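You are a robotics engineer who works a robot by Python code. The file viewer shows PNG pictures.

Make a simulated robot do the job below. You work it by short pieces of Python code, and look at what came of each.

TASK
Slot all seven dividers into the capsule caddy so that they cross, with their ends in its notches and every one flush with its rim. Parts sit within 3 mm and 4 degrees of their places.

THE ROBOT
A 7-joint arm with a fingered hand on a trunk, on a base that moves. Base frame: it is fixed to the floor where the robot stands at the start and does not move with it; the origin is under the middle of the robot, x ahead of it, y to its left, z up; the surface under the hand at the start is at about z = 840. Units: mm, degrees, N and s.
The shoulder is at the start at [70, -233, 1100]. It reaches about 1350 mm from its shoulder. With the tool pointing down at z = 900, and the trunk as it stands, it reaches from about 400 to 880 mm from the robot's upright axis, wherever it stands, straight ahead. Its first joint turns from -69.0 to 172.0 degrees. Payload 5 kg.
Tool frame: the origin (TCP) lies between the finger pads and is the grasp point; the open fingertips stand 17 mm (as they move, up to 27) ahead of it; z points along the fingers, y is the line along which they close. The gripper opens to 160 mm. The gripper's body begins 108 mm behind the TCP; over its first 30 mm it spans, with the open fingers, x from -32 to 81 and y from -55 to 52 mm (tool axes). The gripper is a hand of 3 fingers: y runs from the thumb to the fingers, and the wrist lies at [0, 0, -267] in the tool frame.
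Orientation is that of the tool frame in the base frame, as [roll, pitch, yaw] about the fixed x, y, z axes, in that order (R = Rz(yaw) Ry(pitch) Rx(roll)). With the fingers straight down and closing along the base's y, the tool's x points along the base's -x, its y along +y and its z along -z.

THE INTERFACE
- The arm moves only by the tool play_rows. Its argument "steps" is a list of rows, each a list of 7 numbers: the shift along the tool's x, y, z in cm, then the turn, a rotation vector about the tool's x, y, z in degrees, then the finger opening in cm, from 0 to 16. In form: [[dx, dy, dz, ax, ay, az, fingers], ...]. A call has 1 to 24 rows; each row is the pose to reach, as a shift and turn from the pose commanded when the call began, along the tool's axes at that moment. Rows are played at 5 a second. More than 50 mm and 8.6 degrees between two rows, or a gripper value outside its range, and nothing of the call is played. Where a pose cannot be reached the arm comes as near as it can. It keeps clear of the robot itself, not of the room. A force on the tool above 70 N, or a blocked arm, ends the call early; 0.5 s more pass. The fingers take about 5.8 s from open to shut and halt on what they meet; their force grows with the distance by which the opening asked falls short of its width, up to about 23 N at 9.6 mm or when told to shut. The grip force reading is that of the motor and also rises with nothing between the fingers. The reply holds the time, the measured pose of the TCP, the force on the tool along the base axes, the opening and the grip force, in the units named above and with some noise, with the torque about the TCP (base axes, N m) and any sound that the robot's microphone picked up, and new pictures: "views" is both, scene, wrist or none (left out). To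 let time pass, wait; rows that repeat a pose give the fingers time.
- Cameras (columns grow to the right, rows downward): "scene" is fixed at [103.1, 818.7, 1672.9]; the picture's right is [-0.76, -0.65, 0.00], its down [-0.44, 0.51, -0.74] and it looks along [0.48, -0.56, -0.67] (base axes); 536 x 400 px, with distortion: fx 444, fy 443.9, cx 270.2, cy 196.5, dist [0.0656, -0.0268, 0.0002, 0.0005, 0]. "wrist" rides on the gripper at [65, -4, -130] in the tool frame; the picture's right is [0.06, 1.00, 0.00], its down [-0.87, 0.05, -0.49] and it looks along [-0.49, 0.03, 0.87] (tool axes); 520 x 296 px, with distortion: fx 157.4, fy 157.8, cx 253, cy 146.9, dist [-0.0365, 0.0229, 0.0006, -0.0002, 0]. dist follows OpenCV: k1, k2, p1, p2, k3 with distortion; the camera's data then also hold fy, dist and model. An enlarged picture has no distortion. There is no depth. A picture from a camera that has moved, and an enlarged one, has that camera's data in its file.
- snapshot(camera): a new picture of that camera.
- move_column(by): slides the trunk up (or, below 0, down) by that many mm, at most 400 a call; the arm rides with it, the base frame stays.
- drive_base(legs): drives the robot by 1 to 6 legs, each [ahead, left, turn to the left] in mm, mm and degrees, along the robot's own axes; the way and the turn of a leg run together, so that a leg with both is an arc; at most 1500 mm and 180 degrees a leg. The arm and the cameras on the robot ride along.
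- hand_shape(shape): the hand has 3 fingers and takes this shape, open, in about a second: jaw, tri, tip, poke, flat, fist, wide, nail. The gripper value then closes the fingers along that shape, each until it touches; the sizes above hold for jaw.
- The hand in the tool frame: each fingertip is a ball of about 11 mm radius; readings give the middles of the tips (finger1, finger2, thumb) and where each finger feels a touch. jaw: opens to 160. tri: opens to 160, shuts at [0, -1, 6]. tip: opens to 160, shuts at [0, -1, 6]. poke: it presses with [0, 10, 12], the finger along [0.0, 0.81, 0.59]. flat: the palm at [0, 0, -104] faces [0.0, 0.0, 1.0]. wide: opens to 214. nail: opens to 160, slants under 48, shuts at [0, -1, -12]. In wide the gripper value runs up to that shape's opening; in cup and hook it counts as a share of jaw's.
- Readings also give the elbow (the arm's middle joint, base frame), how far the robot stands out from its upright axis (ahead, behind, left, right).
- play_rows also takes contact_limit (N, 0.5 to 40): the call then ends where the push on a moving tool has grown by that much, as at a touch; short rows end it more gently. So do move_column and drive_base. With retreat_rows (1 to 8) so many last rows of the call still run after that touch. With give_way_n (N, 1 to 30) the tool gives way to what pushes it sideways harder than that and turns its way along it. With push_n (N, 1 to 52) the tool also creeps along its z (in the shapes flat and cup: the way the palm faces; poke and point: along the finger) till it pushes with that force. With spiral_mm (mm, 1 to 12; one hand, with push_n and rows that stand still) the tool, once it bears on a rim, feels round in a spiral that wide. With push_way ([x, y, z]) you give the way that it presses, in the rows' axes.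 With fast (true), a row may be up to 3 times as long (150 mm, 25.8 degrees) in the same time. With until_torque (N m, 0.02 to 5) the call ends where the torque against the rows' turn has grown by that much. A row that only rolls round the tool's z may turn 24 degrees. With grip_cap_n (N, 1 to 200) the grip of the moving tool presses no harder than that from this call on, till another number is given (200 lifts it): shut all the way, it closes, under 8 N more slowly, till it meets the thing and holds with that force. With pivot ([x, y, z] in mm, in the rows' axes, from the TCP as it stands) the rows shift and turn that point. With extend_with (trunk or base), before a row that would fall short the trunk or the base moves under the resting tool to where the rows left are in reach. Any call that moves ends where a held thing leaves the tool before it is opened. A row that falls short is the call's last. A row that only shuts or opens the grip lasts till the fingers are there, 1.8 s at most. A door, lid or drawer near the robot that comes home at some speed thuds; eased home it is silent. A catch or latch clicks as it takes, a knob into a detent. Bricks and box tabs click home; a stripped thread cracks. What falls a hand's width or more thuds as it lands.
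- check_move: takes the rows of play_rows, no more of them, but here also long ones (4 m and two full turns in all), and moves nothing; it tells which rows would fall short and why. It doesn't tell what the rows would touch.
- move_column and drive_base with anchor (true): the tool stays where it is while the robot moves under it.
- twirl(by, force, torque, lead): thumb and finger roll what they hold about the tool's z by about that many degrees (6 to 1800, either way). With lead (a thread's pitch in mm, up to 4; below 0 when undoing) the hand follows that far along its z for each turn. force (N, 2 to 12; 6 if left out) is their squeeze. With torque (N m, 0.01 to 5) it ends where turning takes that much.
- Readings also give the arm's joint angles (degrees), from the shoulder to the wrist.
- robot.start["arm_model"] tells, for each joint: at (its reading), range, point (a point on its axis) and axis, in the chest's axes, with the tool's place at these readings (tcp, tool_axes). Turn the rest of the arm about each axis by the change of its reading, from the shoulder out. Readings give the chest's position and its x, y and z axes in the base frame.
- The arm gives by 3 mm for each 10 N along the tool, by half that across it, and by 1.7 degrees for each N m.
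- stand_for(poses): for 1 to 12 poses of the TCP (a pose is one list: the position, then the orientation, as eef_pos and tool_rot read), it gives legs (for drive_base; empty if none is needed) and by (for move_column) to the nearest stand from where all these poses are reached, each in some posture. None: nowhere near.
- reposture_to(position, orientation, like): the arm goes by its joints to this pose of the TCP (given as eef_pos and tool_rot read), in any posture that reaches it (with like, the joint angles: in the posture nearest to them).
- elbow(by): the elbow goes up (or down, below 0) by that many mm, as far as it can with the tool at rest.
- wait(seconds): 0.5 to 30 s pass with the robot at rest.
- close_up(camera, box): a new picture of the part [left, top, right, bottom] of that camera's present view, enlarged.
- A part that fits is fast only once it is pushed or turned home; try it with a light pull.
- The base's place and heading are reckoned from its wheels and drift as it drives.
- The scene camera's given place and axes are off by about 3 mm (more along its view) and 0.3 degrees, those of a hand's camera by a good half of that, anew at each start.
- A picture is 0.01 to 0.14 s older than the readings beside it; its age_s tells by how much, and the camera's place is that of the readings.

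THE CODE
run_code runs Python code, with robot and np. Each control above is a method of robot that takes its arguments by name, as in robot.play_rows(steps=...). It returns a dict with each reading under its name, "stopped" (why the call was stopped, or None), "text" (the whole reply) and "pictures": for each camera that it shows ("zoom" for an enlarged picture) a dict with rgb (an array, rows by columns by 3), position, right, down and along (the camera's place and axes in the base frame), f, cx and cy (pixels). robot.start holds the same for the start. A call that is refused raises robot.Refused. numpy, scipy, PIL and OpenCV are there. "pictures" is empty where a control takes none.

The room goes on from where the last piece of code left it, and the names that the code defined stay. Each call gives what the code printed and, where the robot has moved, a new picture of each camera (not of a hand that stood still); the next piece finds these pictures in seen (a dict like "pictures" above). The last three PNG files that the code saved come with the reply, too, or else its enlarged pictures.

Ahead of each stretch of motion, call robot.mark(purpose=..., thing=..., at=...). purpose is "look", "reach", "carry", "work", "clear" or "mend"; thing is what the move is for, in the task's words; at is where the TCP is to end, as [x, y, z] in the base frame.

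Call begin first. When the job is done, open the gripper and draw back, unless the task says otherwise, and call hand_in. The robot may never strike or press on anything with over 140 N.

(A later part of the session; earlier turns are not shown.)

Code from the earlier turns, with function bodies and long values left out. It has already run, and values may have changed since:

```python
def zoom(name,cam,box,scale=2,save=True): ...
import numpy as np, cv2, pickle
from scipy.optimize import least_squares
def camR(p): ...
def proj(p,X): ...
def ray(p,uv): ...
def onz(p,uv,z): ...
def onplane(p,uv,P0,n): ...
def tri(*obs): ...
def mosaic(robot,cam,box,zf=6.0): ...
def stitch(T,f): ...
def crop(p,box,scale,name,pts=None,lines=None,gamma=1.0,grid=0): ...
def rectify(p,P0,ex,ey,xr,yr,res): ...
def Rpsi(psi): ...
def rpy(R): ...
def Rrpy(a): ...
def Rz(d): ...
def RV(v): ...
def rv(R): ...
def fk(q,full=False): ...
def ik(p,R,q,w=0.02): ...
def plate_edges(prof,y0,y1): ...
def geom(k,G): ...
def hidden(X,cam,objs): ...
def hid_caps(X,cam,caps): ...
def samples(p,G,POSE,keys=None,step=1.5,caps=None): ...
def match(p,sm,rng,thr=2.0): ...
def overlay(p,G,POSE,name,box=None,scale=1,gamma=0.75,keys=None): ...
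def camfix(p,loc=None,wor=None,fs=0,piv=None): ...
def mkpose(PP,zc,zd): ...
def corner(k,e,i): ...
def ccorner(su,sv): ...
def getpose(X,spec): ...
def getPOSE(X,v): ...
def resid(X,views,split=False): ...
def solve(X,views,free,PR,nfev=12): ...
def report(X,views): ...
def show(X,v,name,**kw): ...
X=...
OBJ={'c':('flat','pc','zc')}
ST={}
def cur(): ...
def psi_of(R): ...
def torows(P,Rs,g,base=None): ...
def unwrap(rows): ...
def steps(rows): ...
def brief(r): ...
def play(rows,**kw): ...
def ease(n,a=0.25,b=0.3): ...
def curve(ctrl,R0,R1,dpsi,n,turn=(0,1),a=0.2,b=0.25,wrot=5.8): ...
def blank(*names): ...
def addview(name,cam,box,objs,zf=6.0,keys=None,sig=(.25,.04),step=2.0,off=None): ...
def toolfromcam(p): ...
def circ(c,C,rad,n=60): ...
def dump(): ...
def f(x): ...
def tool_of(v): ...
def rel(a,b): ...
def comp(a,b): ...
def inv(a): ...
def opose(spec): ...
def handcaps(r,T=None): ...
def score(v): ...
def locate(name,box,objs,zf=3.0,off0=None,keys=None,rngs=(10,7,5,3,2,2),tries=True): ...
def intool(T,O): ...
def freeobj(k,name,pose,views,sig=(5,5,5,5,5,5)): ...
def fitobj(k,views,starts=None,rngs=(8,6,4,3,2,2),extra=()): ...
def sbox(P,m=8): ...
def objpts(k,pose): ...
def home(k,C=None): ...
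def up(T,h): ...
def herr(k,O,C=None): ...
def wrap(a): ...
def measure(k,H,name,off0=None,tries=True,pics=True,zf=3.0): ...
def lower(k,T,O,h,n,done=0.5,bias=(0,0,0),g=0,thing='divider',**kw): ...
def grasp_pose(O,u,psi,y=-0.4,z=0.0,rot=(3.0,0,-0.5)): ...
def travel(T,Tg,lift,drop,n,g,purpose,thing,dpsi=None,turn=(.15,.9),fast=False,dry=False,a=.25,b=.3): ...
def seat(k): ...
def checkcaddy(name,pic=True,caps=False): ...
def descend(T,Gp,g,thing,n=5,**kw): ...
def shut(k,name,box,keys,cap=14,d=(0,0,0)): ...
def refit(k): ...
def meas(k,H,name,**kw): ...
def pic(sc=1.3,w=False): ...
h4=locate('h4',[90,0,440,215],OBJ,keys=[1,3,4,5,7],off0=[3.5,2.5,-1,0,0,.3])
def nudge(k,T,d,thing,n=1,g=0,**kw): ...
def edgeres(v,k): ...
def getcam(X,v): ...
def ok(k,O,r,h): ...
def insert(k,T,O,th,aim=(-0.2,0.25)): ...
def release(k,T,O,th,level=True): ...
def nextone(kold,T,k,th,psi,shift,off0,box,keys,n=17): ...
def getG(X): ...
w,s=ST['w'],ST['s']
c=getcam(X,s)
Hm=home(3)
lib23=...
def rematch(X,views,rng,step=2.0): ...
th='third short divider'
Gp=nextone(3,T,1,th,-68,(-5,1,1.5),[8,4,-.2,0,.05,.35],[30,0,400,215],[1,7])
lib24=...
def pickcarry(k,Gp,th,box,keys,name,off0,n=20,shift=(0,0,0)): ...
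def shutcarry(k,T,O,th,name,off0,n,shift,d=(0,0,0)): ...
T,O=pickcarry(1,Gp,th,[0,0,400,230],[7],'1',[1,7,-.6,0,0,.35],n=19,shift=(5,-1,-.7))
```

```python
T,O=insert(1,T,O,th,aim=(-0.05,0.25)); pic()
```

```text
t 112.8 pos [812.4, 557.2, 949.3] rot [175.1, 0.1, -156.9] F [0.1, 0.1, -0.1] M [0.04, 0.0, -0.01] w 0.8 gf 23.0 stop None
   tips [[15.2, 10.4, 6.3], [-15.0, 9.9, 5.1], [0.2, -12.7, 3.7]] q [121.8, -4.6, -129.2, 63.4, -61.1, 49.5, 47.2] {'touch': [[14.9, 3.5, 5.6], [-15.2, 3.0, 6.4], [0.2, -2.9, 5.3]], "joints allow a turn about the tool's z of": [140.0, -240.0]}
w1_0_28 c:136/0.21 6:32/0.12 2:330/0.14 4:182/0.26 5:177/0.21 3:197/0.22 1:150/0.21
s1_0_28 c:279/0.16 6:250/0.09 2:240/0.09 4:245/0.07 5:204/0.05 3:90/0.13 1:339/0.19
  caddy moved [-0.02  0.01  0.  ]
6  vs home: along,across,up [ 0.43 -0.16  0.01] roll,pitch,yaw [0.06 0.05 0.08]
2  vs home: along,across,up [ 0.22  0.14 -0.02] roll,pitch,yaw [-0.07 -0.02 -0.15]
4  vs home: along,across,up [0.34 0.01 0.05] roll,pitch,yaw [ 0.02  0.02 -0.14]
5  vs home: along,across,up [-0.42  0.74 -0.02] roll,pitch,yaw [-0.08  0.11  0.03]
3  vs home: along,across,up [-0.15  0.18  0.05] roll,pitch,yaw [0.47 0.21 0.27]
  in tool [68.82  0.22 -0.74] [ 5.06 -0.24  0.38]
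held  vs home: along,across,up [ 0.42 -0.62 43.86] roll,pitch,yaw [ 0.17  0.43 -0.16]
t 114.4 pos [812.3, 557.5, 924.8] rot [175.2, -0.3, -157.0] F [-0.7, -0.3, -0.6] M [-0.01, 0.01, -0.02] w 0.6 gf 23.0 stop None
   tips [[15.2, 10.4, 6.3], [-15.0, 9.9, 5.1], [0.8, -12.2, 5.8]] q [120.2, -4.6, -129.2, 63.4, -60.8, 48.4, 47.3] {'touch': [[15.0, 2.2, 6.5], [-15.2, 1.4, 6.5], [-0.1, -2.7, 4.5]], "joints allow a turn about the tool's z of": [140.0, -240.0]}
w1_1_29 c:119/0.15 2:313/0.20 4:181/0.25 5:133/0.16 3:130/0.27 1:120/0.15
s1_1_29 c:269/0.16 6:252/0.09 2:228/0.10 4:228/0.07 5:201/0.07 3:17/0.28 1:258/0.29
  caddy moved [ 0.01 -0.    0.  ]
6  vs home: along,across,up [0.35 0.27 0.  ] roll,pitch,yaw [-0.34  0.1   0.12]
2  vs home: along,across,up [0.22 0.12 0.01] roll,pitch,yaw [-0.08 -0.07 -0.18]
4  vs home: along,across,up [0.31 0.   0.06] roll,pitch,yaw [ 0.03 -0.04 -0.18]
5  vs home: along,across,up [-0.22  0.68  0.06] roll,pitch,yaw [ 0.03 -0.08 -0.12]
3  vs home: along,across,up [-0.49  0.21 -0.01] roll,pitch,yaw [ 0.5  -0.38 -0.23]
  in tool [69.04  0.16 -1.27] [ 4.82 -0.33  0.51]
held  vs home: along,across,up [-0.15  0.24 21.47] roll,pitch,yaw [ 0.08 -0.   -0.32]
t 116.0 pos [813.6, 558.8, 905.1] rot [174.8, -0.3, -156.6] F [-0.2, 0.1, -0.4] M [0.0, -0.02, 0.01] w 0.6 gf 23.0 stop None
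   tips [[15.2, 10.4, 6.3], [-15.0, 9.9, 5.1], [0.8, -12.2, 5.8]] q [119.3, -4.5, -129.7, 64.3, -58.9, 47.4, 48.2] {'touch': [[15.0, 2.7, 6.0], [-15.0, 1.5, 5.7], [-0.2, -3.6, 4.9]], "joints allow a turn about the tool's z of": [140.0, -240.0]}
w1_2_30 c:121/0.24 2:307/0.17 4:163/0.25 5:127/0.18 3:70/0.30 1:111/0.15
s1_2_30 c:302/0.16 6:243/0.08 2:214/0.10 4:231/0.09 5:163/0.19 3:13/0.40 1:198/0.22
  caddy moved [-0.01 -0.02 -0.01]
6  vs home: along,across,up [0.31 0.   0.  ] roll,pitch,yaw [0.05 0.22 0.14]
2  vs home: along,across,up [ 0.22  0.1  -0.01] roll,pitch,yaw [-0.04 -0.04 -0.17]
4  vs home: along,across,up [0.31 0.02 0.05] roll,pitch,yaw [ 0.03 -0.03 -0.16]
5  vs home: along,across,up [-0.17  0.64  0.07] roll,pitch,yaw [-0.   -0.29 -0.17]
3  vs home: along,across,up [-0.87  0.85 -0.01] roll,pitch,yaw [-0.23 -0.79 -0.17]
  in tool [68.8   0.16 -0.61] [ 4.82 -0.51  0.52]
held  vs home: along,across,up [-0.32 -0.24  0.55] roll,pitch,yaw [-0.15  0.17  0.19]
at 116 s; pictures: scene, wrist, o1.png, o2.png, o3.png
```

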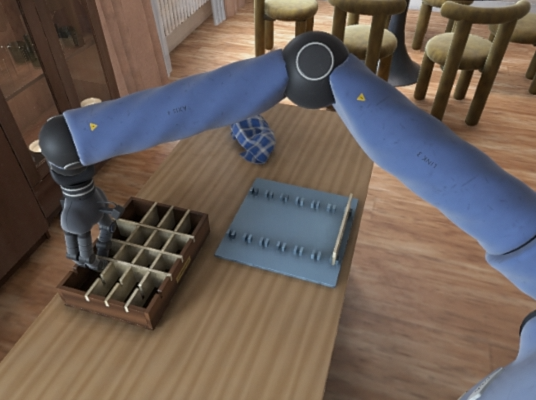

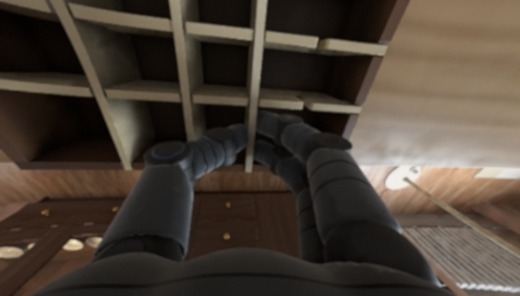

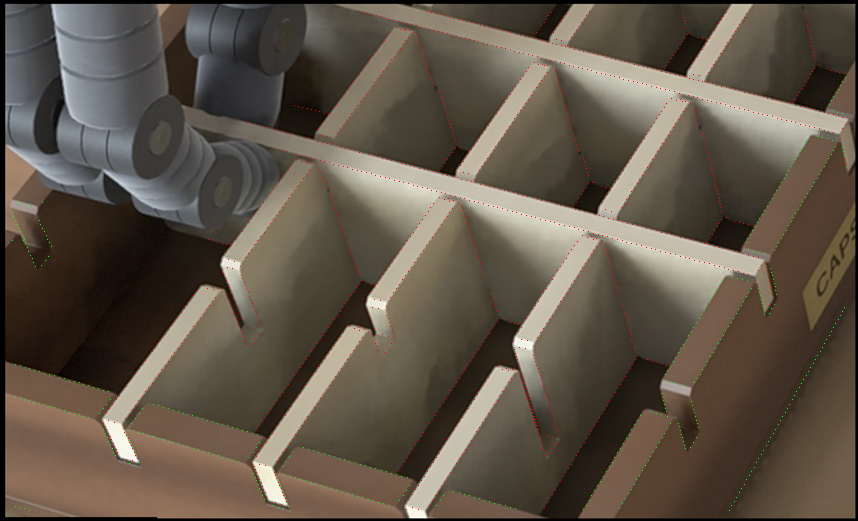

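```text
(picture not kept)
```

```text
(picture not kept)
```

```python
T,O=release(1,T,O,th); t,e=herr(1,O); assert abs(t[2])<0.8 and abs(e[1])<0.5
th='last short divider'
Gp=nextone(1,T,7,th,112,(-3.5,5,1.5),[5,1.5,-.8,0,-.2,.35],[0,0,330,230],[7,'c'],n=20)
```

```text
t 117.0 pos [813.5, 558.9, 905.3] rot [174.9, -0.4, -156.5] F [-0.8, -0.3, 0.2] M [-0.01, 0.01, -0.02] w 13.7 gf 0.0 stop None
   tips [[15.2, 17.0, 6.2], [-15.6, 16.8, 6.0], [0.4, -17.5, 5.2]] q [119.3, -4.5, -129.7, 64.3, -58.9, 47.4, 48.2] {'mean force': [0.15, 0.05, -0.15], "joints allow a turn about the tool's z of": [140.0, -240.0]}
w1_rel31 c:128/0.23 2:307/0.18 4:163/0.24 5:127/0.16 3:65/0.25 1:137/0.19
s1_rel31 c:299/0.16 6:245/0.09 2:218/0.10 4:231/0.09 5:163/0.19 3:14/0.31 1:226/0.16
  caddy moved [0.01 0.   0.01]
6  vs home: along,across,up [ 0.3  -0.01  0.  ] roll,pitch,yaw [0.05 0.22 0.13]
2  vs home: along,across,up [ 0.22  0.1  -0.01] roll,pitch,yaw [-0.05 -0.04 -0.17]
4  vs home: along,across,up [0.31 0.01 0.06] roll,pitch,yaw [ 0.03 -0.04 -0.17]
5  vs home: along,across,up [-0.2   0.63  0.08] roll,pitch,yaw [ 0.02 -0.25 -0.15]
3  vs home: along,across,up [-0.88  0.88 -0.01] roll,pitch,yaw [-0.24 -0.83 -0.21]
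  in tool [68.78 -0.14 -0.1 ] [ 4.56 -0.35  0.47]
held  vs home: along,across,up [-0.32 -0.06  0.25] roll,pitch,yaw [-0.4   0.01  0.25]
  vs home: along,across,up [-0.32 -0.06  0.25] roll,pitch,yaw [-0.4   0.01  0.25]
dpsi 88.7 steps [40.25  7.08]
every row is in reach
t 121.3 pos [429.4, 175.1, 934.7] rot [175.4, 0.5, -67.9] F [-1.1, 0.1, -0.6] M [0.0, 0.0, 0.02] w 13.1 gf 0.1 stop None
   tips [[15.2, 17.0, 6.2], [-14.4, 16.6, 7.2], [0.4, -18.6, 3.6]] q [143.0, 43.0, -129.3, 133.7, -67.7, 30.8, -30.3] {"joints allow a turn about the tool's z of": [200.0, -140.0]}
k1 c:1032/0.16 6:399/0.08 2:379/0.11 4:383/0.09 5:258/0.23 3:252/0.25 1:277/0.25
  caddy moved [ 0.1  -0.09 -0.01]
6  vs home: along,across,up [ 0.45 -0.05  0.  ] roll,pitch,yaw [0.06 0.01 0.01]
2  vs home: along,across,up [0.15 0.02 0.  ] roll,pitch,yaw [ 0.06 -0.01 -0.15]
4  vs home: along,across,up [ 0.26  0.   -0.  ] roll,pitch,yaw [ 0.07 -0.01 -0.16]
5  vs home: along,across,up [-0.45  0.62 -0.  ] roll,pitch,yaw [-0.01 -0.02 -0.04]
3  vs home: along,across,up [-0.52  0.23 -0.  ] roll,pitch,yaw [ 0.29 -0.02  0.15]
1  vs home: along,across,up [-0.42  0.04 -0.  ] roll,pitch,yaw [-0.37 -0.01  0.25]
h7 7:130/0.20 c:12/0.17
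  tool [434.61 178.75 938.2 ] [174.84   0.13 -67.57] off [ 5.56  2.35  3.98 -0.5   0.37  0.41] minus reading [5.21 3.65 3.5 ]
grasp target in tool [ 3.67 -3.18 36.88] [ 0.76  0.13 -0.14]
at 121 s; pictures: scene, wrist, o2.png, o1.png, o3.png
```

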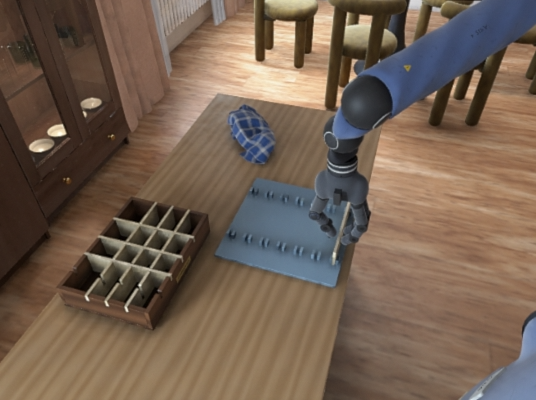

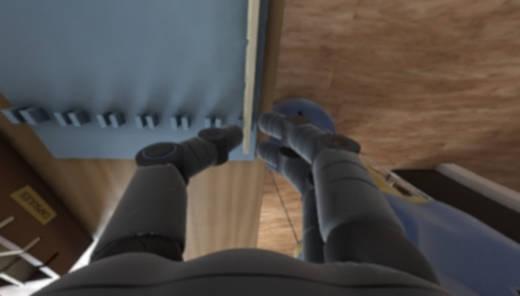

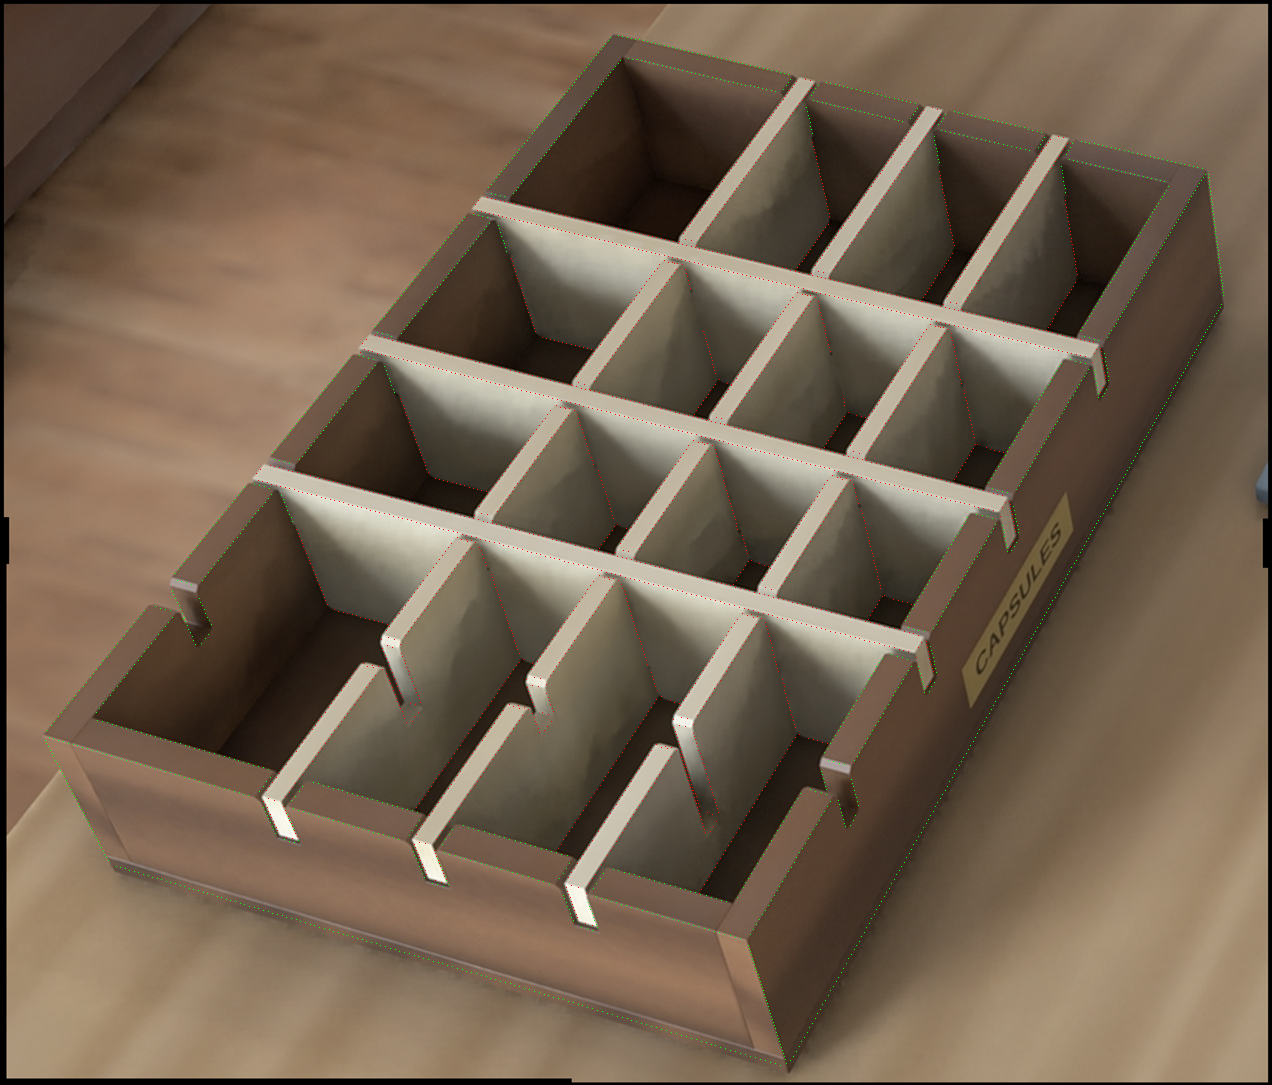

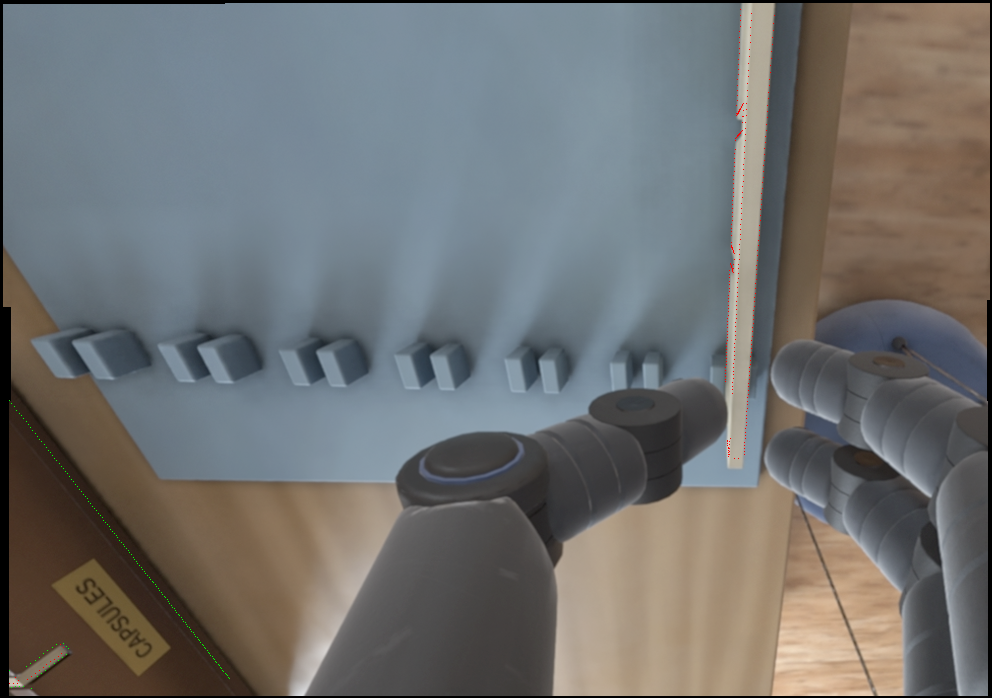

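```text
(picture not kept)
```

```python
zr=X['zd'][0]-55.8; c4_=getcam(X,h4); RK=[onz(c4_,uv,zr) for uv in [(215,387),(802,408)]]; print(RK)
t7,R7=opose(OBJ[7]); endp=t7+R7@[-getG(X)['LS'],0,0]
def locate2(name,pts,off0):
    v=addview(name,'wrist',[0,0,330,230],OBJ,zf=3.0,keys=[7]); o=v['off']; off0=np.array(off0,float); sg=np.array([3,3,1,.12,.12,.12]); X[o]=off0.copy()
    def f(x,e):
        Y=dict(X); Y[o]=x; c=getcam(Y,v); return np.concatenate([(proj(c,P_)-uv)*1.5 for P_,uv in pts]+[(x-off0)/sg]+([resid(Y,[v])*0.5] if e else []))
    if pts: X[o]=least_squares(f,X[o],args=(0,)).x
    for rng in ((3,2) if pts else (8,5,3,2)):
        v['caps']=handcaps(v['r'],tool_of(v)); rematch(X,[v],rng); X[o]=least_squares(f,X[o],args=(1,)).x
    report(X,[v]); T=tool_of(v); ST['T']=T; ST['off']=X[o].copy(); print(X[o],T[0],rpy(T[1]),T[0]-cur()[0],[proj(getcam(X,v),P_)-uv for P_,uv in pts]); return v
v7=locate2('h7b',[(RK[0],(160,479)),(RK[1],(757,487)),(endp,(735,468))],[5,1.5,-.8,0,-.2,.35])
print('grasp target in tool',rel(ST['T'],Gp)[0],rv(rel(ST['T'],Gp)[1])); show(X,v7,'o1.png'); blank('o2.png','o3.png')
```

```text
[array([663.78, 361.77, 846.51]), array([387.28, 247.97, 846.51])]
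h7b 7:131/0.49
[ 5.92 -0.6   0.08 -0.11 -0.11  0.43] [434.97 175.81 934.31] [175.43   0.31 -67.55] [ 5.57  0.71 -0.39] [array([-0.08, -0.44]), array([ 1.43, -0.55]), array([-0.09,  0.8 ])]
grasp target in tool [ 0.91 -3.28 32.98] [ 0.17  0.31 -0.11]
at 121 s; pictures: o1.png, o2.png, o3.png
```

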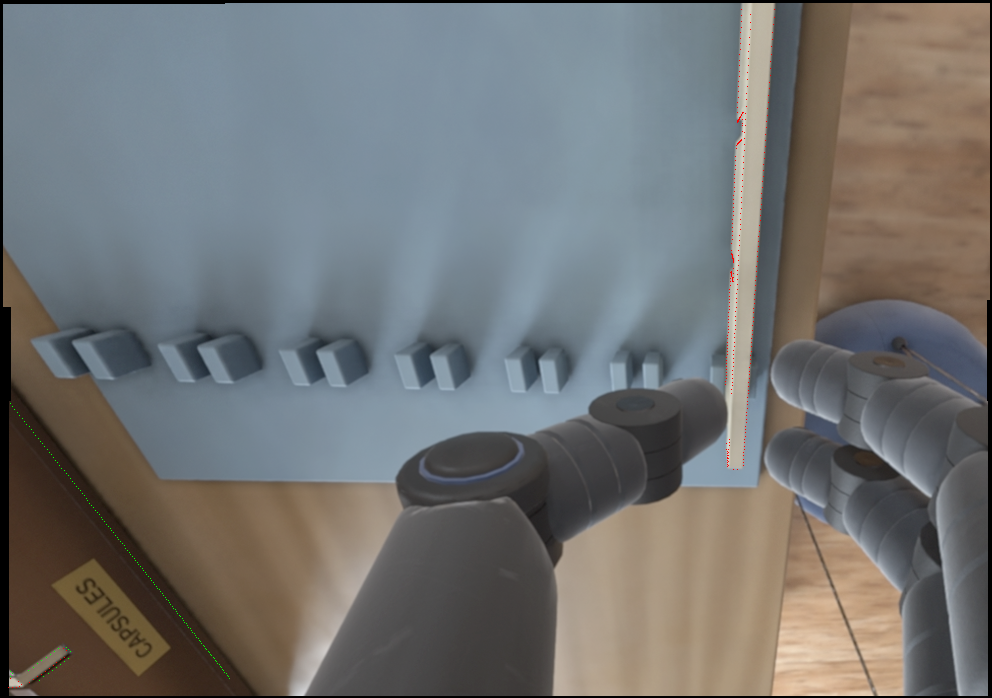

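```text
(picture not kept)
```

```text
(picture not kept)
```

```python
r=descend(ST['T'],Gp,13,th,contact_limit=5)
v7=locate2('g7',[],ST['off']); T=ST['T']; O=opose(OBJ[7]); print(intool(T,O)); show(X,v7,'o1.png',scale=1.3); blank('o2.png','o3.png')
```

```text
t 123.2 pos [427.7, 175.7, 901.2] rot [175.6, 0.0, -67.9] F [0.0, 0.9, -0.1] M [0.03, 0.0, -0.03] w 13.1 gf 0.1 stop None
   tips [[15.2, 17.0, 6.2], [-14.4, 16.6, 7.2], [0.4, -18.6, 3.6]] q [137.9, 44.1, -126.9, 134.7, -69.2, 26.4, -29.3] {"joints allow a turn about the tool's z of": [200.0, -140.0]}
g7 7:127/0.28
[ 5.52 -0.48  0.35 -0.11 -0.11  0.44] [434.48 175.3  901.71] [175.57  -0.17 -67.44] [ 6.78 -0.4   0.51] []
(array([68.45, -1.83, -0.55]), array([ 4.43, -0.18,  0.17]))
at 123 s; pictures: scene, wrist, o1.png, o2.png, o3.png
```

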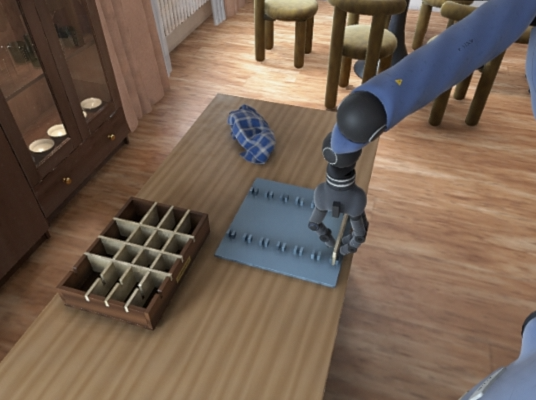

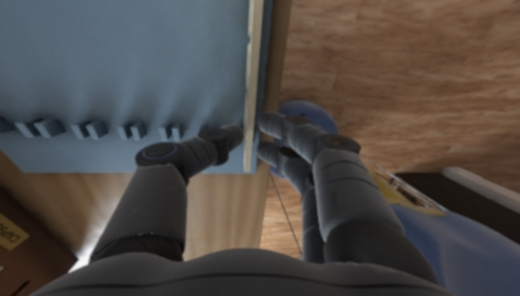

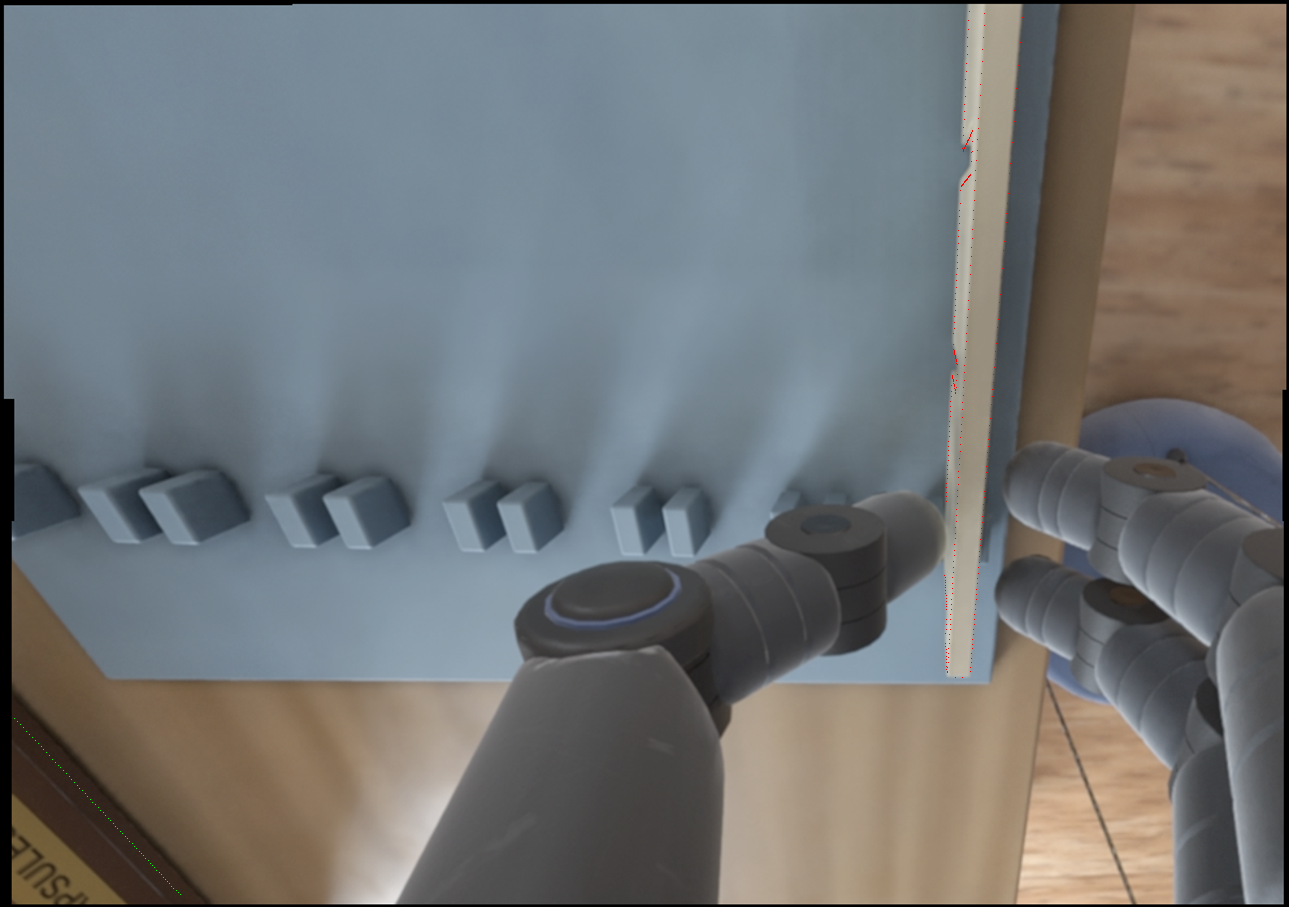

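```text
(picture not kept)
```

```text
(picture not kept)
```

```python
T,O=shutcarry(7,T,O,th,'7',[0.5,6.5,-.6,0,0,.35],22,(5,-6,-.3),d=(0,-1.0,0.4)); pic(w=True)
```

```text
t 123.8 pos [429.6, 174.8, 901.1] rot [175.6, 0.0, -67.9] F [0.2, -0.2, 0.5] M [-0.01, 0.02, 0.03] w 0.0 gf 8.1 stop None
   tips [[15.1, 12.2, 7.5], [-15.2, 11.9, 7.6], [0.2, -14.9, 5.9]] q [137.8, 44.0, -126.9, 134.4, -69.2, 26.4, -29.5] {'touch': [[15.2, 3.2, 6.0], [-15.1, 2.1, 6.8], [0.8, -3.4, 5.9]], "joints allow a turn about the tool's z of": [200.0, -140.0]}
dpsi -89.1 steps [41.68  6.88]
every row is in reach
t 128.7 pos [798.3, 601.6, 973.6] rot [174.8, 0.2, -156.8] F [0.3, 0.3, -0.5] M [0.04, -0.02, -0.01] w 1.3 gf 23.4 stop None
   tips [[15.0, 11.1, 6.8], [-14.8, 9.7, 6.1], [0.4, -11.7, 5.0]] q [119.5, -6.8, -120.5, 57.8, -72.8, 46.0, 40.9] {'touch': [[15.2, 3.4, 5.1], [-15.4, 1.7, 5.6], [0.4, -2.1, 5.1]], "joints allow a turn about the tool's z of": [130.0, -240.0]}
w7h c:168/0.19 6:12/0.16 2:271/0.21 4:156/0.32 5:178/0.21 3:121/0.33 1:207/0.25 7:219/0.45
s7h c:444/0.17 6:230/0.08 2:192/0.12 4:202/0.07 5:212/0.15 3:10/0.74 1:87/0.19 7:352/0.28
  caddy moved [-0.03 -0.   -0.03]
6  vs home: along,across,up [ 0.46  0.04 -0.01] roll,pitch,yaw [ 0.04 -0.04  0.02]
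2  vs home: along,across,up [ 0.21  0.17 -0.03] roll,pitch,yaw [-0.1  -0.08 -0.15]
4  vs home: along,across,up [ 0.32  0.12 -0.01] roll,pitch,yaw [ 0.02 -0.05 -0.13]
5  vs home: along,across,up [-0.14  0.53  0.06] roll,pitch,yaw [-0.03  0.   -0.04]
3  vs home: along,across,up [-0.5   0.31  0.02] roll,pitch,yaw [ 0.08 -0.21  0.14]
1  vs home: along,across,up [-0.55  0.09 -0.03] roll,pitch,yaw [-0.66  0.12  0.24]
  in tool [68.51  0.17 -1.45] [ 4.87 -0.97  0.55]
held  vs home: along,across,up [-3.35  1.33 70.3 ] roll,pitch,yaw [-0.32  1.18 -0.11]
at 129 s; pictures: scene, wrist, o1.png, o2.png, o3.png
```

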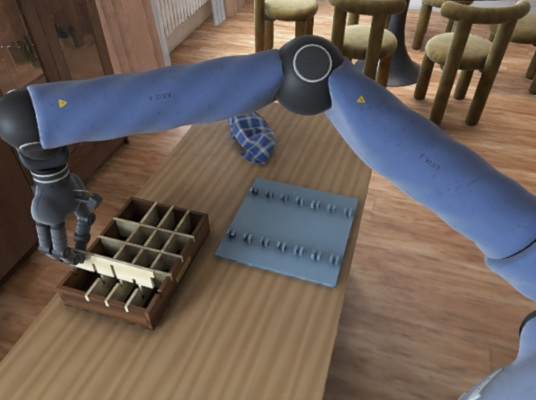

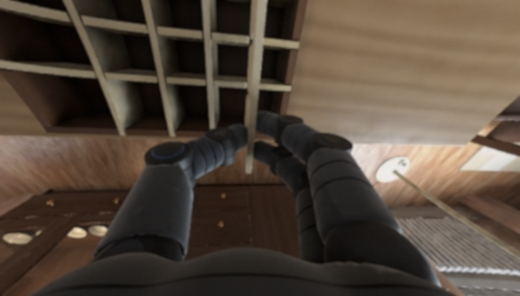

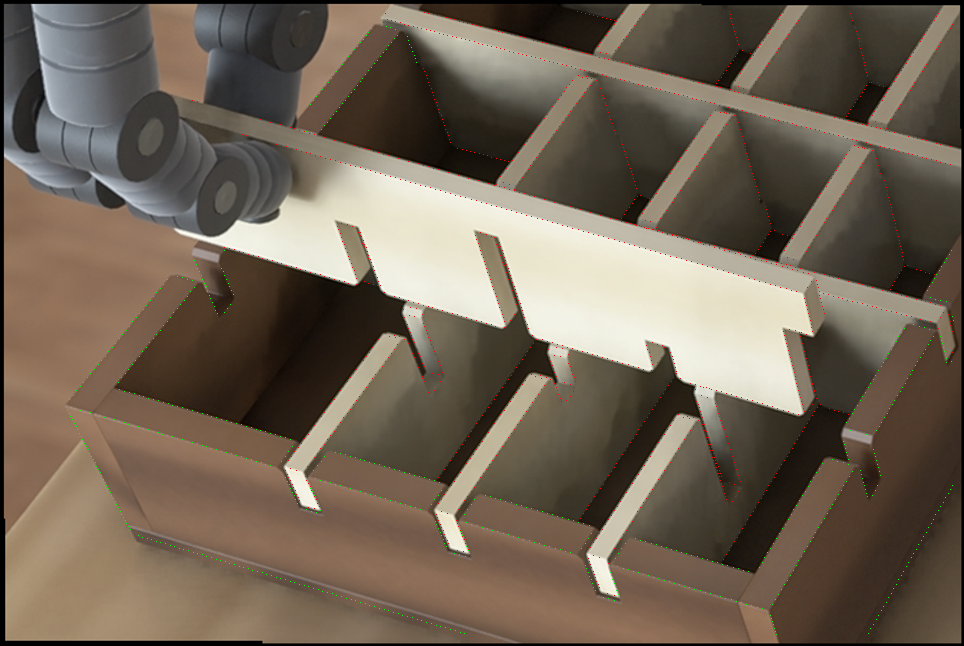

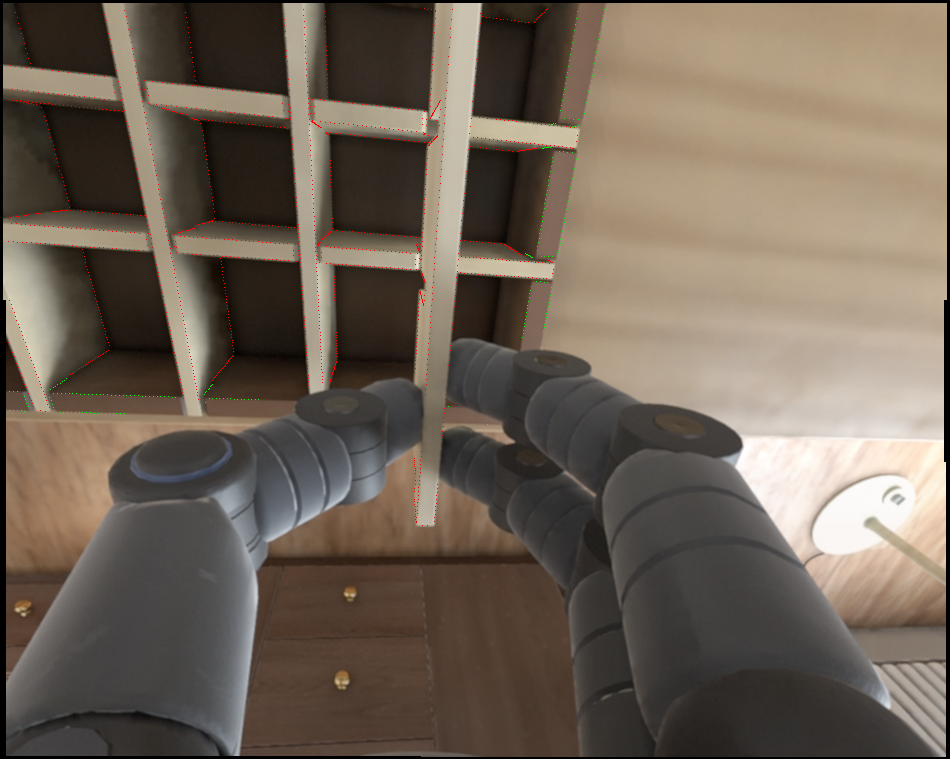

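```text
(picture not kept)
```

```python
r,H=lower(7,T,O,47,7,done=0.3,bias=(-0.4,0.3,0),thing=th,contact_limit=4)
T,O=meas(7,H,'7i'); t,e=herr(7,O)
if ok(7,O,r,47) and np.abs(t[:2]).max()<1.3: T,O=insert(7,T,O,th,aim=(-0.2,0.2))
pic()
```

```text
t 130.4 pos [795.5, 601.2, 950.4] rot [175.0, -1.2, -156.9] F [-0.4, 0.1, -0.2] M [0.01, -0.04, 0.03] w 1.3 gf 22.6 stop None
   tips [[15.0, 11.1, 6.8], [-14.8, 9.7, 6.1], [0.4, -11.7, 5.0]] q [118.5, -7.3, -122.0, 58.3, -71.8, 46.6, 41.7] {'touch': [[15.5, 2.3, 4.7], [-15.0, 1.7, 6.5], [-0.3, -3.4, 5.2]], "joints allow a turn about the tool's z of": [130.0, -240.0]}
w7i c:116/0.19 6:24/0.20 2:265/0.18 4:149/0.25 5:179/0.17 3:57/0.13 1:179/0.24 7:200/0.28
s7i c:361/0.18 6:196/0.07 2:157/0.14 4:167/0.05 5:141/0.10 3:2/1.29 1:204/0.05 7:353/0.21
  caddy moved [-0.06  0.02  0.  ]
6  vs home: along,across,up [0.46 0.03 0.  ] roll,pitch,yaw [ 0.03 -0.01  0.03]
2  vs home: along,across,up [ 0.29  0.03 -0.01] roll,pitch,yaw [-0.   -0.05  0.05]
4  vs home: along,across,up [0.29 0.07 0.04] roll,pitch,yaw [ 0.04 -0.01 -0.14]
5  vs home: along,across,up [-0.19  0.61  0.07] roll,pitch,yaw [-0.02 -0.02 -0.03]
3  vs home: along,across,up [ 0.03 -0.26  0.  ] roll,pitch,yaw [0.57 0.12 0.15]
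1  vs home: along,across,up [-0.26  0.04 -0.06] roll,pitch,yaw [-0.5  -0.    0.22]
  in tool [68.99  0.34 -1.48] [ 4.68 -1.06  0.71]
held  vs home: along,across,up [ 0.7   1.18 47.67] roll,pitch,yaw [-0.2  -0.15 -0.36]
  vs home: along,across,up [ 0.7   1.18 47.67] roll,pitch,yaw [-0.2  -0.15 -0.36]
t 132.0 pos [793.5, 602.5, 936.9] rot [175.6, -1.0, -156.3] F [0.7, 0.6, -1.4] M [0.05, -0.01, 0.0] w 1.4 gf 22.8 stop stopped in row 5: the force on the tool changed by as much as was asked; the commanded pose now lies on the row's line, as far along as the tool got
   tips [[14.9, 10.0, 5.9], [-14.8, 9.7, 6.1], [0.4, -11.7, 5.0]] q [117.7, -7.2, -121.6, 59.0, -71.3, 45.0, 42.1] {'touch': [[15.4, 2.8, 4.5], [-14.9, 2.2, 5.9], [0.2, -3.7, 5.2]], "joints allow a turn about the tool's z of": [130.0, -240.0], 'stopped in row 5': "the force on the tool changed by as much as was asked; the commanded pose now lies on the row's line, as far along as the tool got"}
w7_1_34 c:107/0.17 6:14/0.16 2:242/0.18 4:139/0.22 5:159/0.17 3:35/0.18 1:156/0.19 7:155/0.22
s7_1_34 c:350/0.21 6:180/0.08 2:133/0.10 4:154/0.07 5:79/0.17 1:194/0.07 7:305/0.21
  caddy moved [ 0.03 -0.03  0.01]
6  vs home: along,across,up [ 0.45  0.01 -0.01] roll,pitch,yaw [ 0.06 -0.04 -0.01]
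2  vs home: along,across,up [-0.    0.07 -0.01] roll,pitch,yaw [-0.06 -0.07  0.02]
4  vs home: along,across,up [ 0.31 -0.34  0.02] roll,pitch,yaw [ 0.37 -0.02 -0.03]
5  vs home: along,across,up [-0.22  0.55  0.03] roll,pitch,yaw [ 0.06 -0.12 -0.14]
3  vs home: along,across,up [ 0.24 -0.06  0.  ] roll,pitch,yaw [0.42 0.36 0.25]
1  vs home: along,across,up [-0.11 -0.13 -0.01] roll,pitch,yaw [-0.18 -0.15  0.12]
  in tool [68.98 -0.3  -2.32] [ 4.5  -0.6   0.19]
held  vs home: along,across,up [ 0.62  0.06 34.25] roll,pitch,yaw [ 0.17 -0.35  0.66]
HALT
at 132 s; pictures: scene, wrist, o1.png, o2.png, o3.png
```

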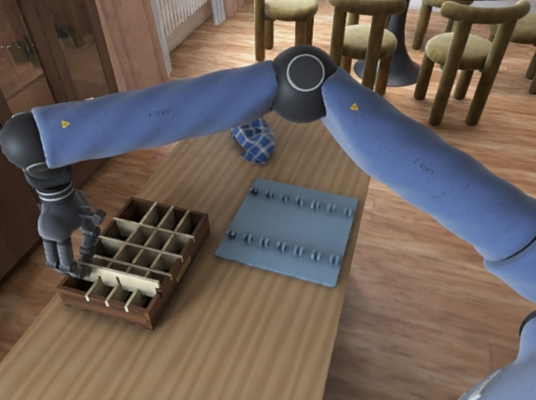

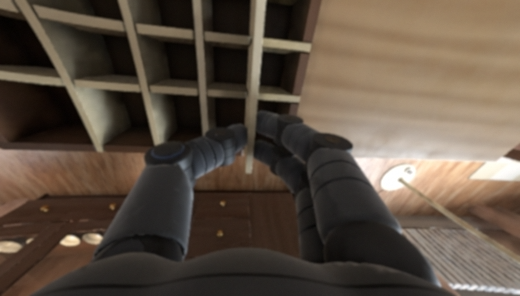

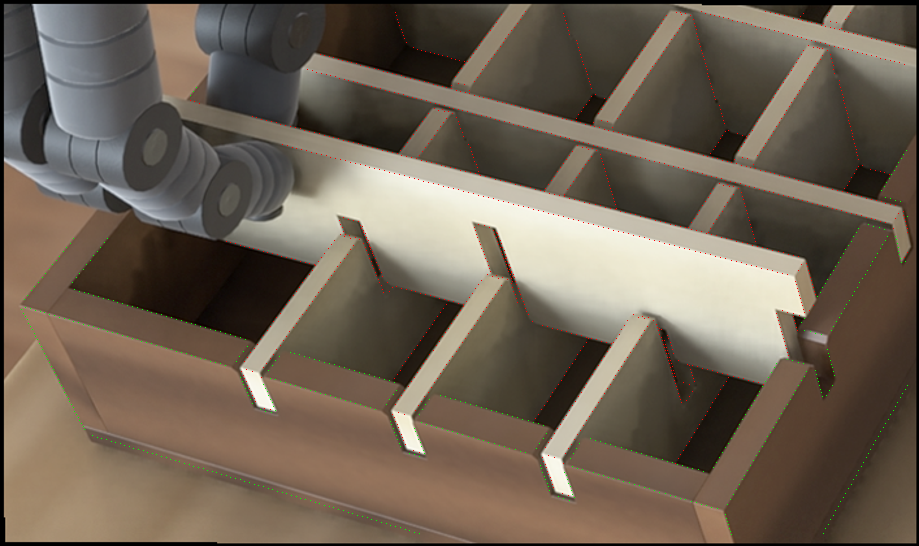

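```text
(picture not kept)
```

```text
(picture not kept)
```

```python
t,R=rel(home(7),O); e=rv(R); H=rel(T,O); P=[];Rs=[]
for z,c in ((33.8,1),(31,1),(27,1),(23,1),(21,1)):
    Tn=comp(comp(home(7),(np.array([-0.15,0.2,z]),RV(e*[0.5,0.6,0.35]))),inv(H)); P.append(Tn[0]); Rs.append(Tn[1])
robot.mark(purpose='carry',thing=th,at=list(map(float,P[-1]-T[0]+cur()[0])))
r=play(torows(P,Rs,0,base=T),contact_limit=5)
T,O=meas(7,H,'7j'); pic()
```

```text
t 133.4 pos [795.0, 600.9, 921.7] rot [175.3, -0.6, -156.8] F [0.4, 0.5, -0.8] M [0.03, -0.03, -0.01] w 1.4 gf 22.9 stop None
   tips [[14.9, 10.0, 5.9], [-14.8, 9.7, 6.1], [0.4, -11.7, 5.0]] q [116.6, -6.3, -120.7, 60.1, -70.5, 42.9, 43.6] {'touch': [[15.1, 2.7, 5.0], [-15.4, 2.2, 5.6], [-0.5, -3.5, 4.9]], "joints allow a turn about the tool's z of": [130.0, -240.0]}
w7j c:107/0.20 2:226/0.18 4:129/0.17 5:141/0.15 3:22/0.13 1:146/0.16 7:123/0.14
s7j c:335/0.20 6:161/0.10 2:120/0.09 4:139/0.07 5:32/0.24 1:190/0.07 7:251/0.36
  caddy moved [ 0.05 -0.03  0.02]
6  vs home: along,across,up [ 0.46 -0.06 -0.  ] roll,pitch,yaw [ 0.05  0.01 -0.02]
2  vs home: along,across,up [ 0.14 -0.01 -0.01] roll,pitch,yaw [ 0.02 -0.01  0.03]
4  vs home: along,across,up [ 0.24 -0.06  0.02] roll,pitch,yaw [ 0.02  0.01 -0.04]
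5  vs home: along,across,up [-0.1   0.47  0.01] roll,pitch,yaw [ 0.11  0.04 -0.13]
3  vs home: along,across,up [-0.11 -0.11  0.  ] roll,pitch,yaw [ 0.21  0.17 -0.05]
1  vs home: along,across,up [-0.03 -0.19  0.02] roll,pitch,yaw [-0.19 -0.14  0.1 ]
  in tool [69.12 -0.27 -2.55] [ 4.47 -0.59  0.21]
held  vs home: along,across,up [ 0.2  -0.18 19.1 ] roll,pitch,yaw [-0.06  0.13  0.14]
at 133 s; pictures: scene, wrist, o1.png, o2.png, o3.png
```

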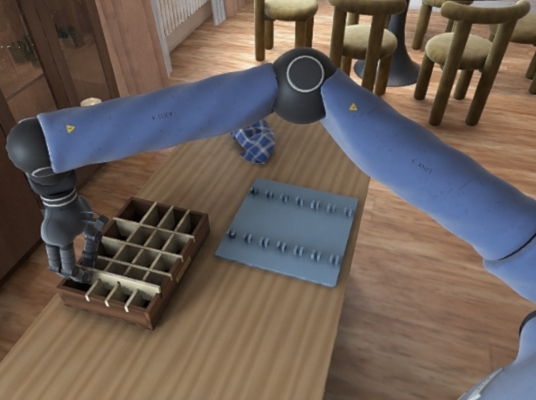

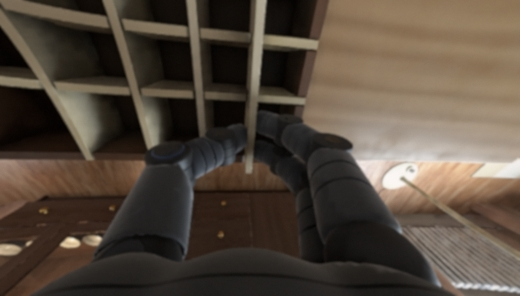

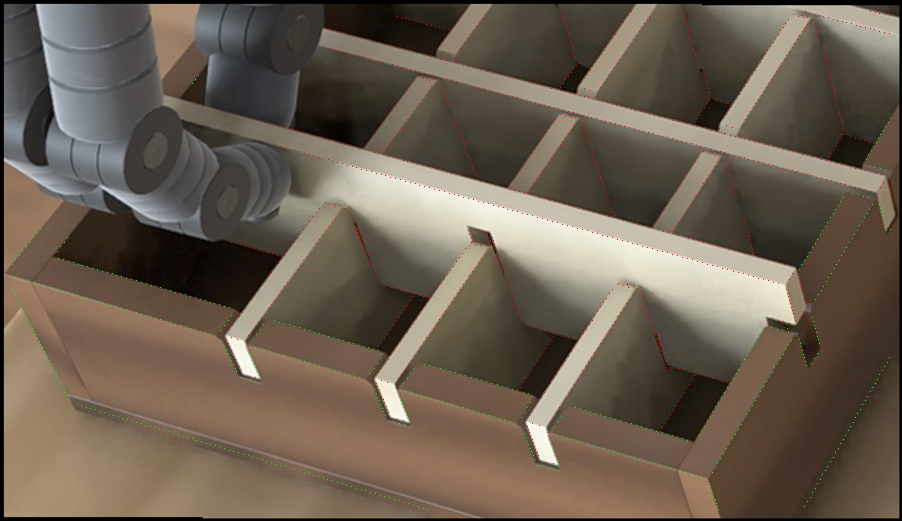

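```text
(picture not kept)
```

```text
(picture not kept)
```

```python
H=rel(T,O); D=home(7)[1]@np.array([-0.1,0.15,-18.4]); robot.mark(purpose='carry',thing=th,at=list(map(float,cur()[0]+D)))
r=play(torows([T[0]+D*s for s in ease(5,.3,.3)],[T[1]]*5,0,base=T),contact_limit=5)
T,O=meas(7,H,'7k'); t,e=herr(7,O)
if ok(7,O,r,0.5):
    T,O=release(7,T,O,th)
pic(w=True)
```

```text
t 134.9 pos [796.2, 602.7, 903.3] rot [175.3, -0.5, -156.8] F [-0.3, 0.2, -0.4] M [0.01, -0.03, 0.01] w 1.4 gf 23.0 stop None
   tips [[14.9, 10.0, 5.9], [-14.8, 9.7, 6.1], [0.4, -11.7, 5.0]] q [115.5, -5.9, -120.4, 60.9, -69.8, 41.3, 44.2] {'touch': [[15.1, 3.3, 4.3], [-15.1, 2.4, 6.7], [-0.1, -3.9, 5.2]], "joints allow a turn about the tool's z of": [130.0, -240.0]}
w7k c:117/0.24 2:214/0.14 4:126/0.21 5:99/0.13 3:2/0.06 1:124/0.19 7:115/0.15
s7k c:321/0.24 6:149/0.08 2:114/0.09 4:127/0.09 5:6/0.26 1:195/0.12 7:205/0.20
  caddy moved [-0.03  0.02 -0.01]
6  vs home: along,across,up [0.35 0.03 0.  ] roll,pitch,yaw [0.07 0.02 0.05]
2  vs home: along,across,up [ 0.13  0.03 -0.  ] roll,pitch,yaw [-0.02 -0.03  0.03]
4  vs home: along,across,up [ 0.26 -0.06  0.03] roll,pitch,yaw [ 0.05 -0.02 -0.04]
5  vs home: along,across,up [-0.08  0.52  0.  ] roll,pitch,yaw [ 0.18  0.05 -0.09]
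3  vs home: along,across,up [-0.02 -0.02  0.  ] roll,pitch,yaw [ 0.19  0.19 -0.07]
1  vs home: along,across,up [-0.15 -0.21  0.04] roll,pitch,yaw [-0.11 -0.13  0.13]
  in tool [68.82 -0.25 -2.28] [ 4.48 -0.69  0.25]
held  vs home: along,across,up [0.09 0.22 1.06] roll,pitch,yaw [-0.02  0.21  0.11]
  vs home: along,across,up [0.09 0.22 1.06] roll,pitch,yaw [-0.02  0.21  0.11]
t 136.0 pos [796.1, 602.7, 903.4] rot [175.3, -0.6, -156.8] F [-0.1, 0.4, -0.2] M [0.0, -0.01, 0.0] w 12.1 gf 0.1 stop None
   tips [[15.3, 15.7, 5.8], [-15.1, 17.6, 6.4], [-0.1, -18.9, 5.0]] q [115.5, -6.0, -120.4, 60.8, -69.8, 41.4, 44.2] {'mean force': [-0.26, 0.17, -0.24], "joints allow a turn about the tool's z of": [130.0, -240.0]}
w7_rel37 c:124/0.23 2:211/0.15 4:124/0.19 5:96/0.16 3:2/0.06 1:126/0.19 7:136/0.21
s7_rel37 c:318/0.25 6:145/0.09 2:114/0.10 4:128/0.09 5:6/0.21 1:194/0.12 7:225/0.14
  caddy moved [ 0.01 -0.01 -0.  ]
6  vs home: along,across,up [0.38 0.03 0.  ] roll,pitch,yaw [ 0.04 -0.    0.03]
2  vs home: along,across,up [ 0.1   0.04 -0.  ] roll,pitch,yaw [-0.03 -0.04  0.04]
4  vs home: along,across,up [ 0.28 -0.05  0.02] roll,pitch,yaw [ 0.05 -0.03 -0.05]
5  vs home: along,across,up [-0.11  0.51  0.01] roll,pitch,yaw [ 0.16  0.01 -0.09]
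3  vs home: along,across,up [-0.02 -0.05  0.  ] roll,pitch,yaw [ 0.18  0.18 -0.06]
1  vs home: along,across,up [-0.12 -0.23  0.04] roll,pitch,yaw [-0.11 -0.16  0.12]
  in tool [68.65 -0.24 -1.2 ] [ 4.63 -0.62  0.27]
held  vs home: along,across,up [ 0.01 -0.    0.06] roll,pitch,yaw [0.13 0.07 0.09]
at 136 s; pictures: scene, wrist, o1.png, o2.png, o3.png
```

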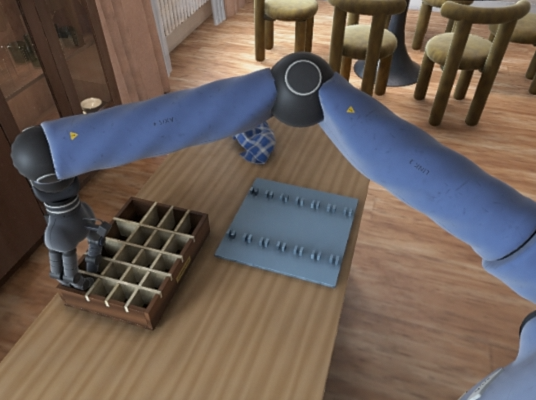

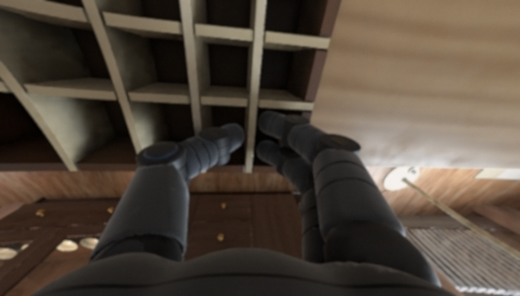

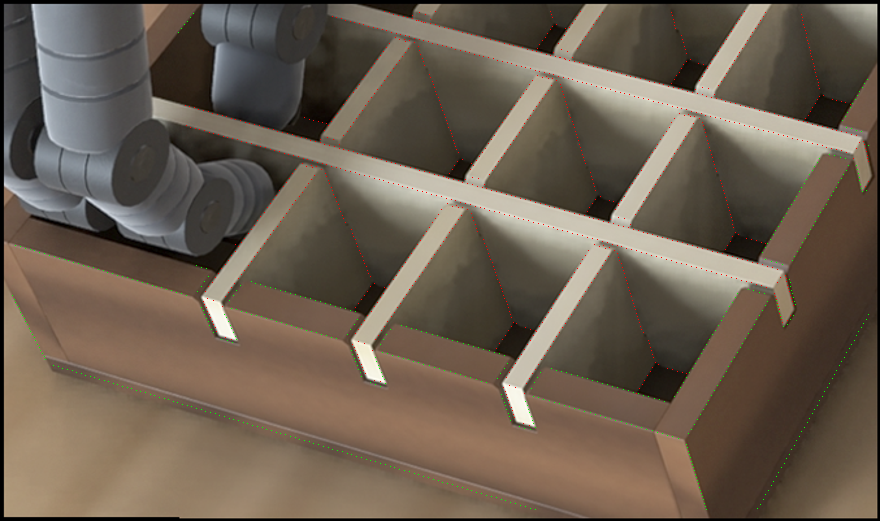

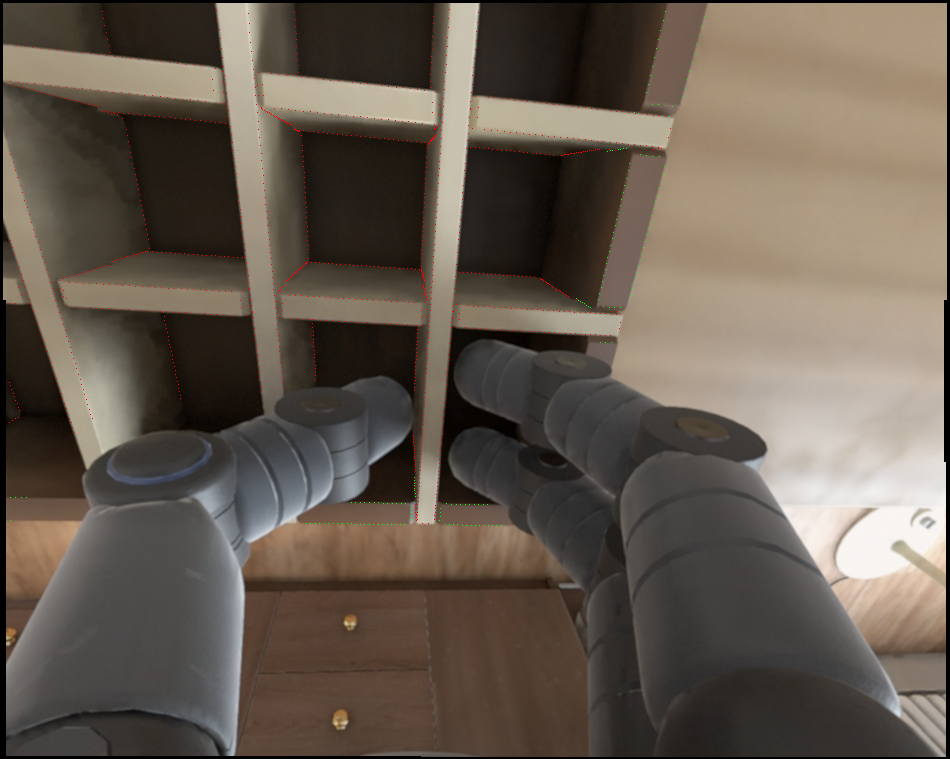

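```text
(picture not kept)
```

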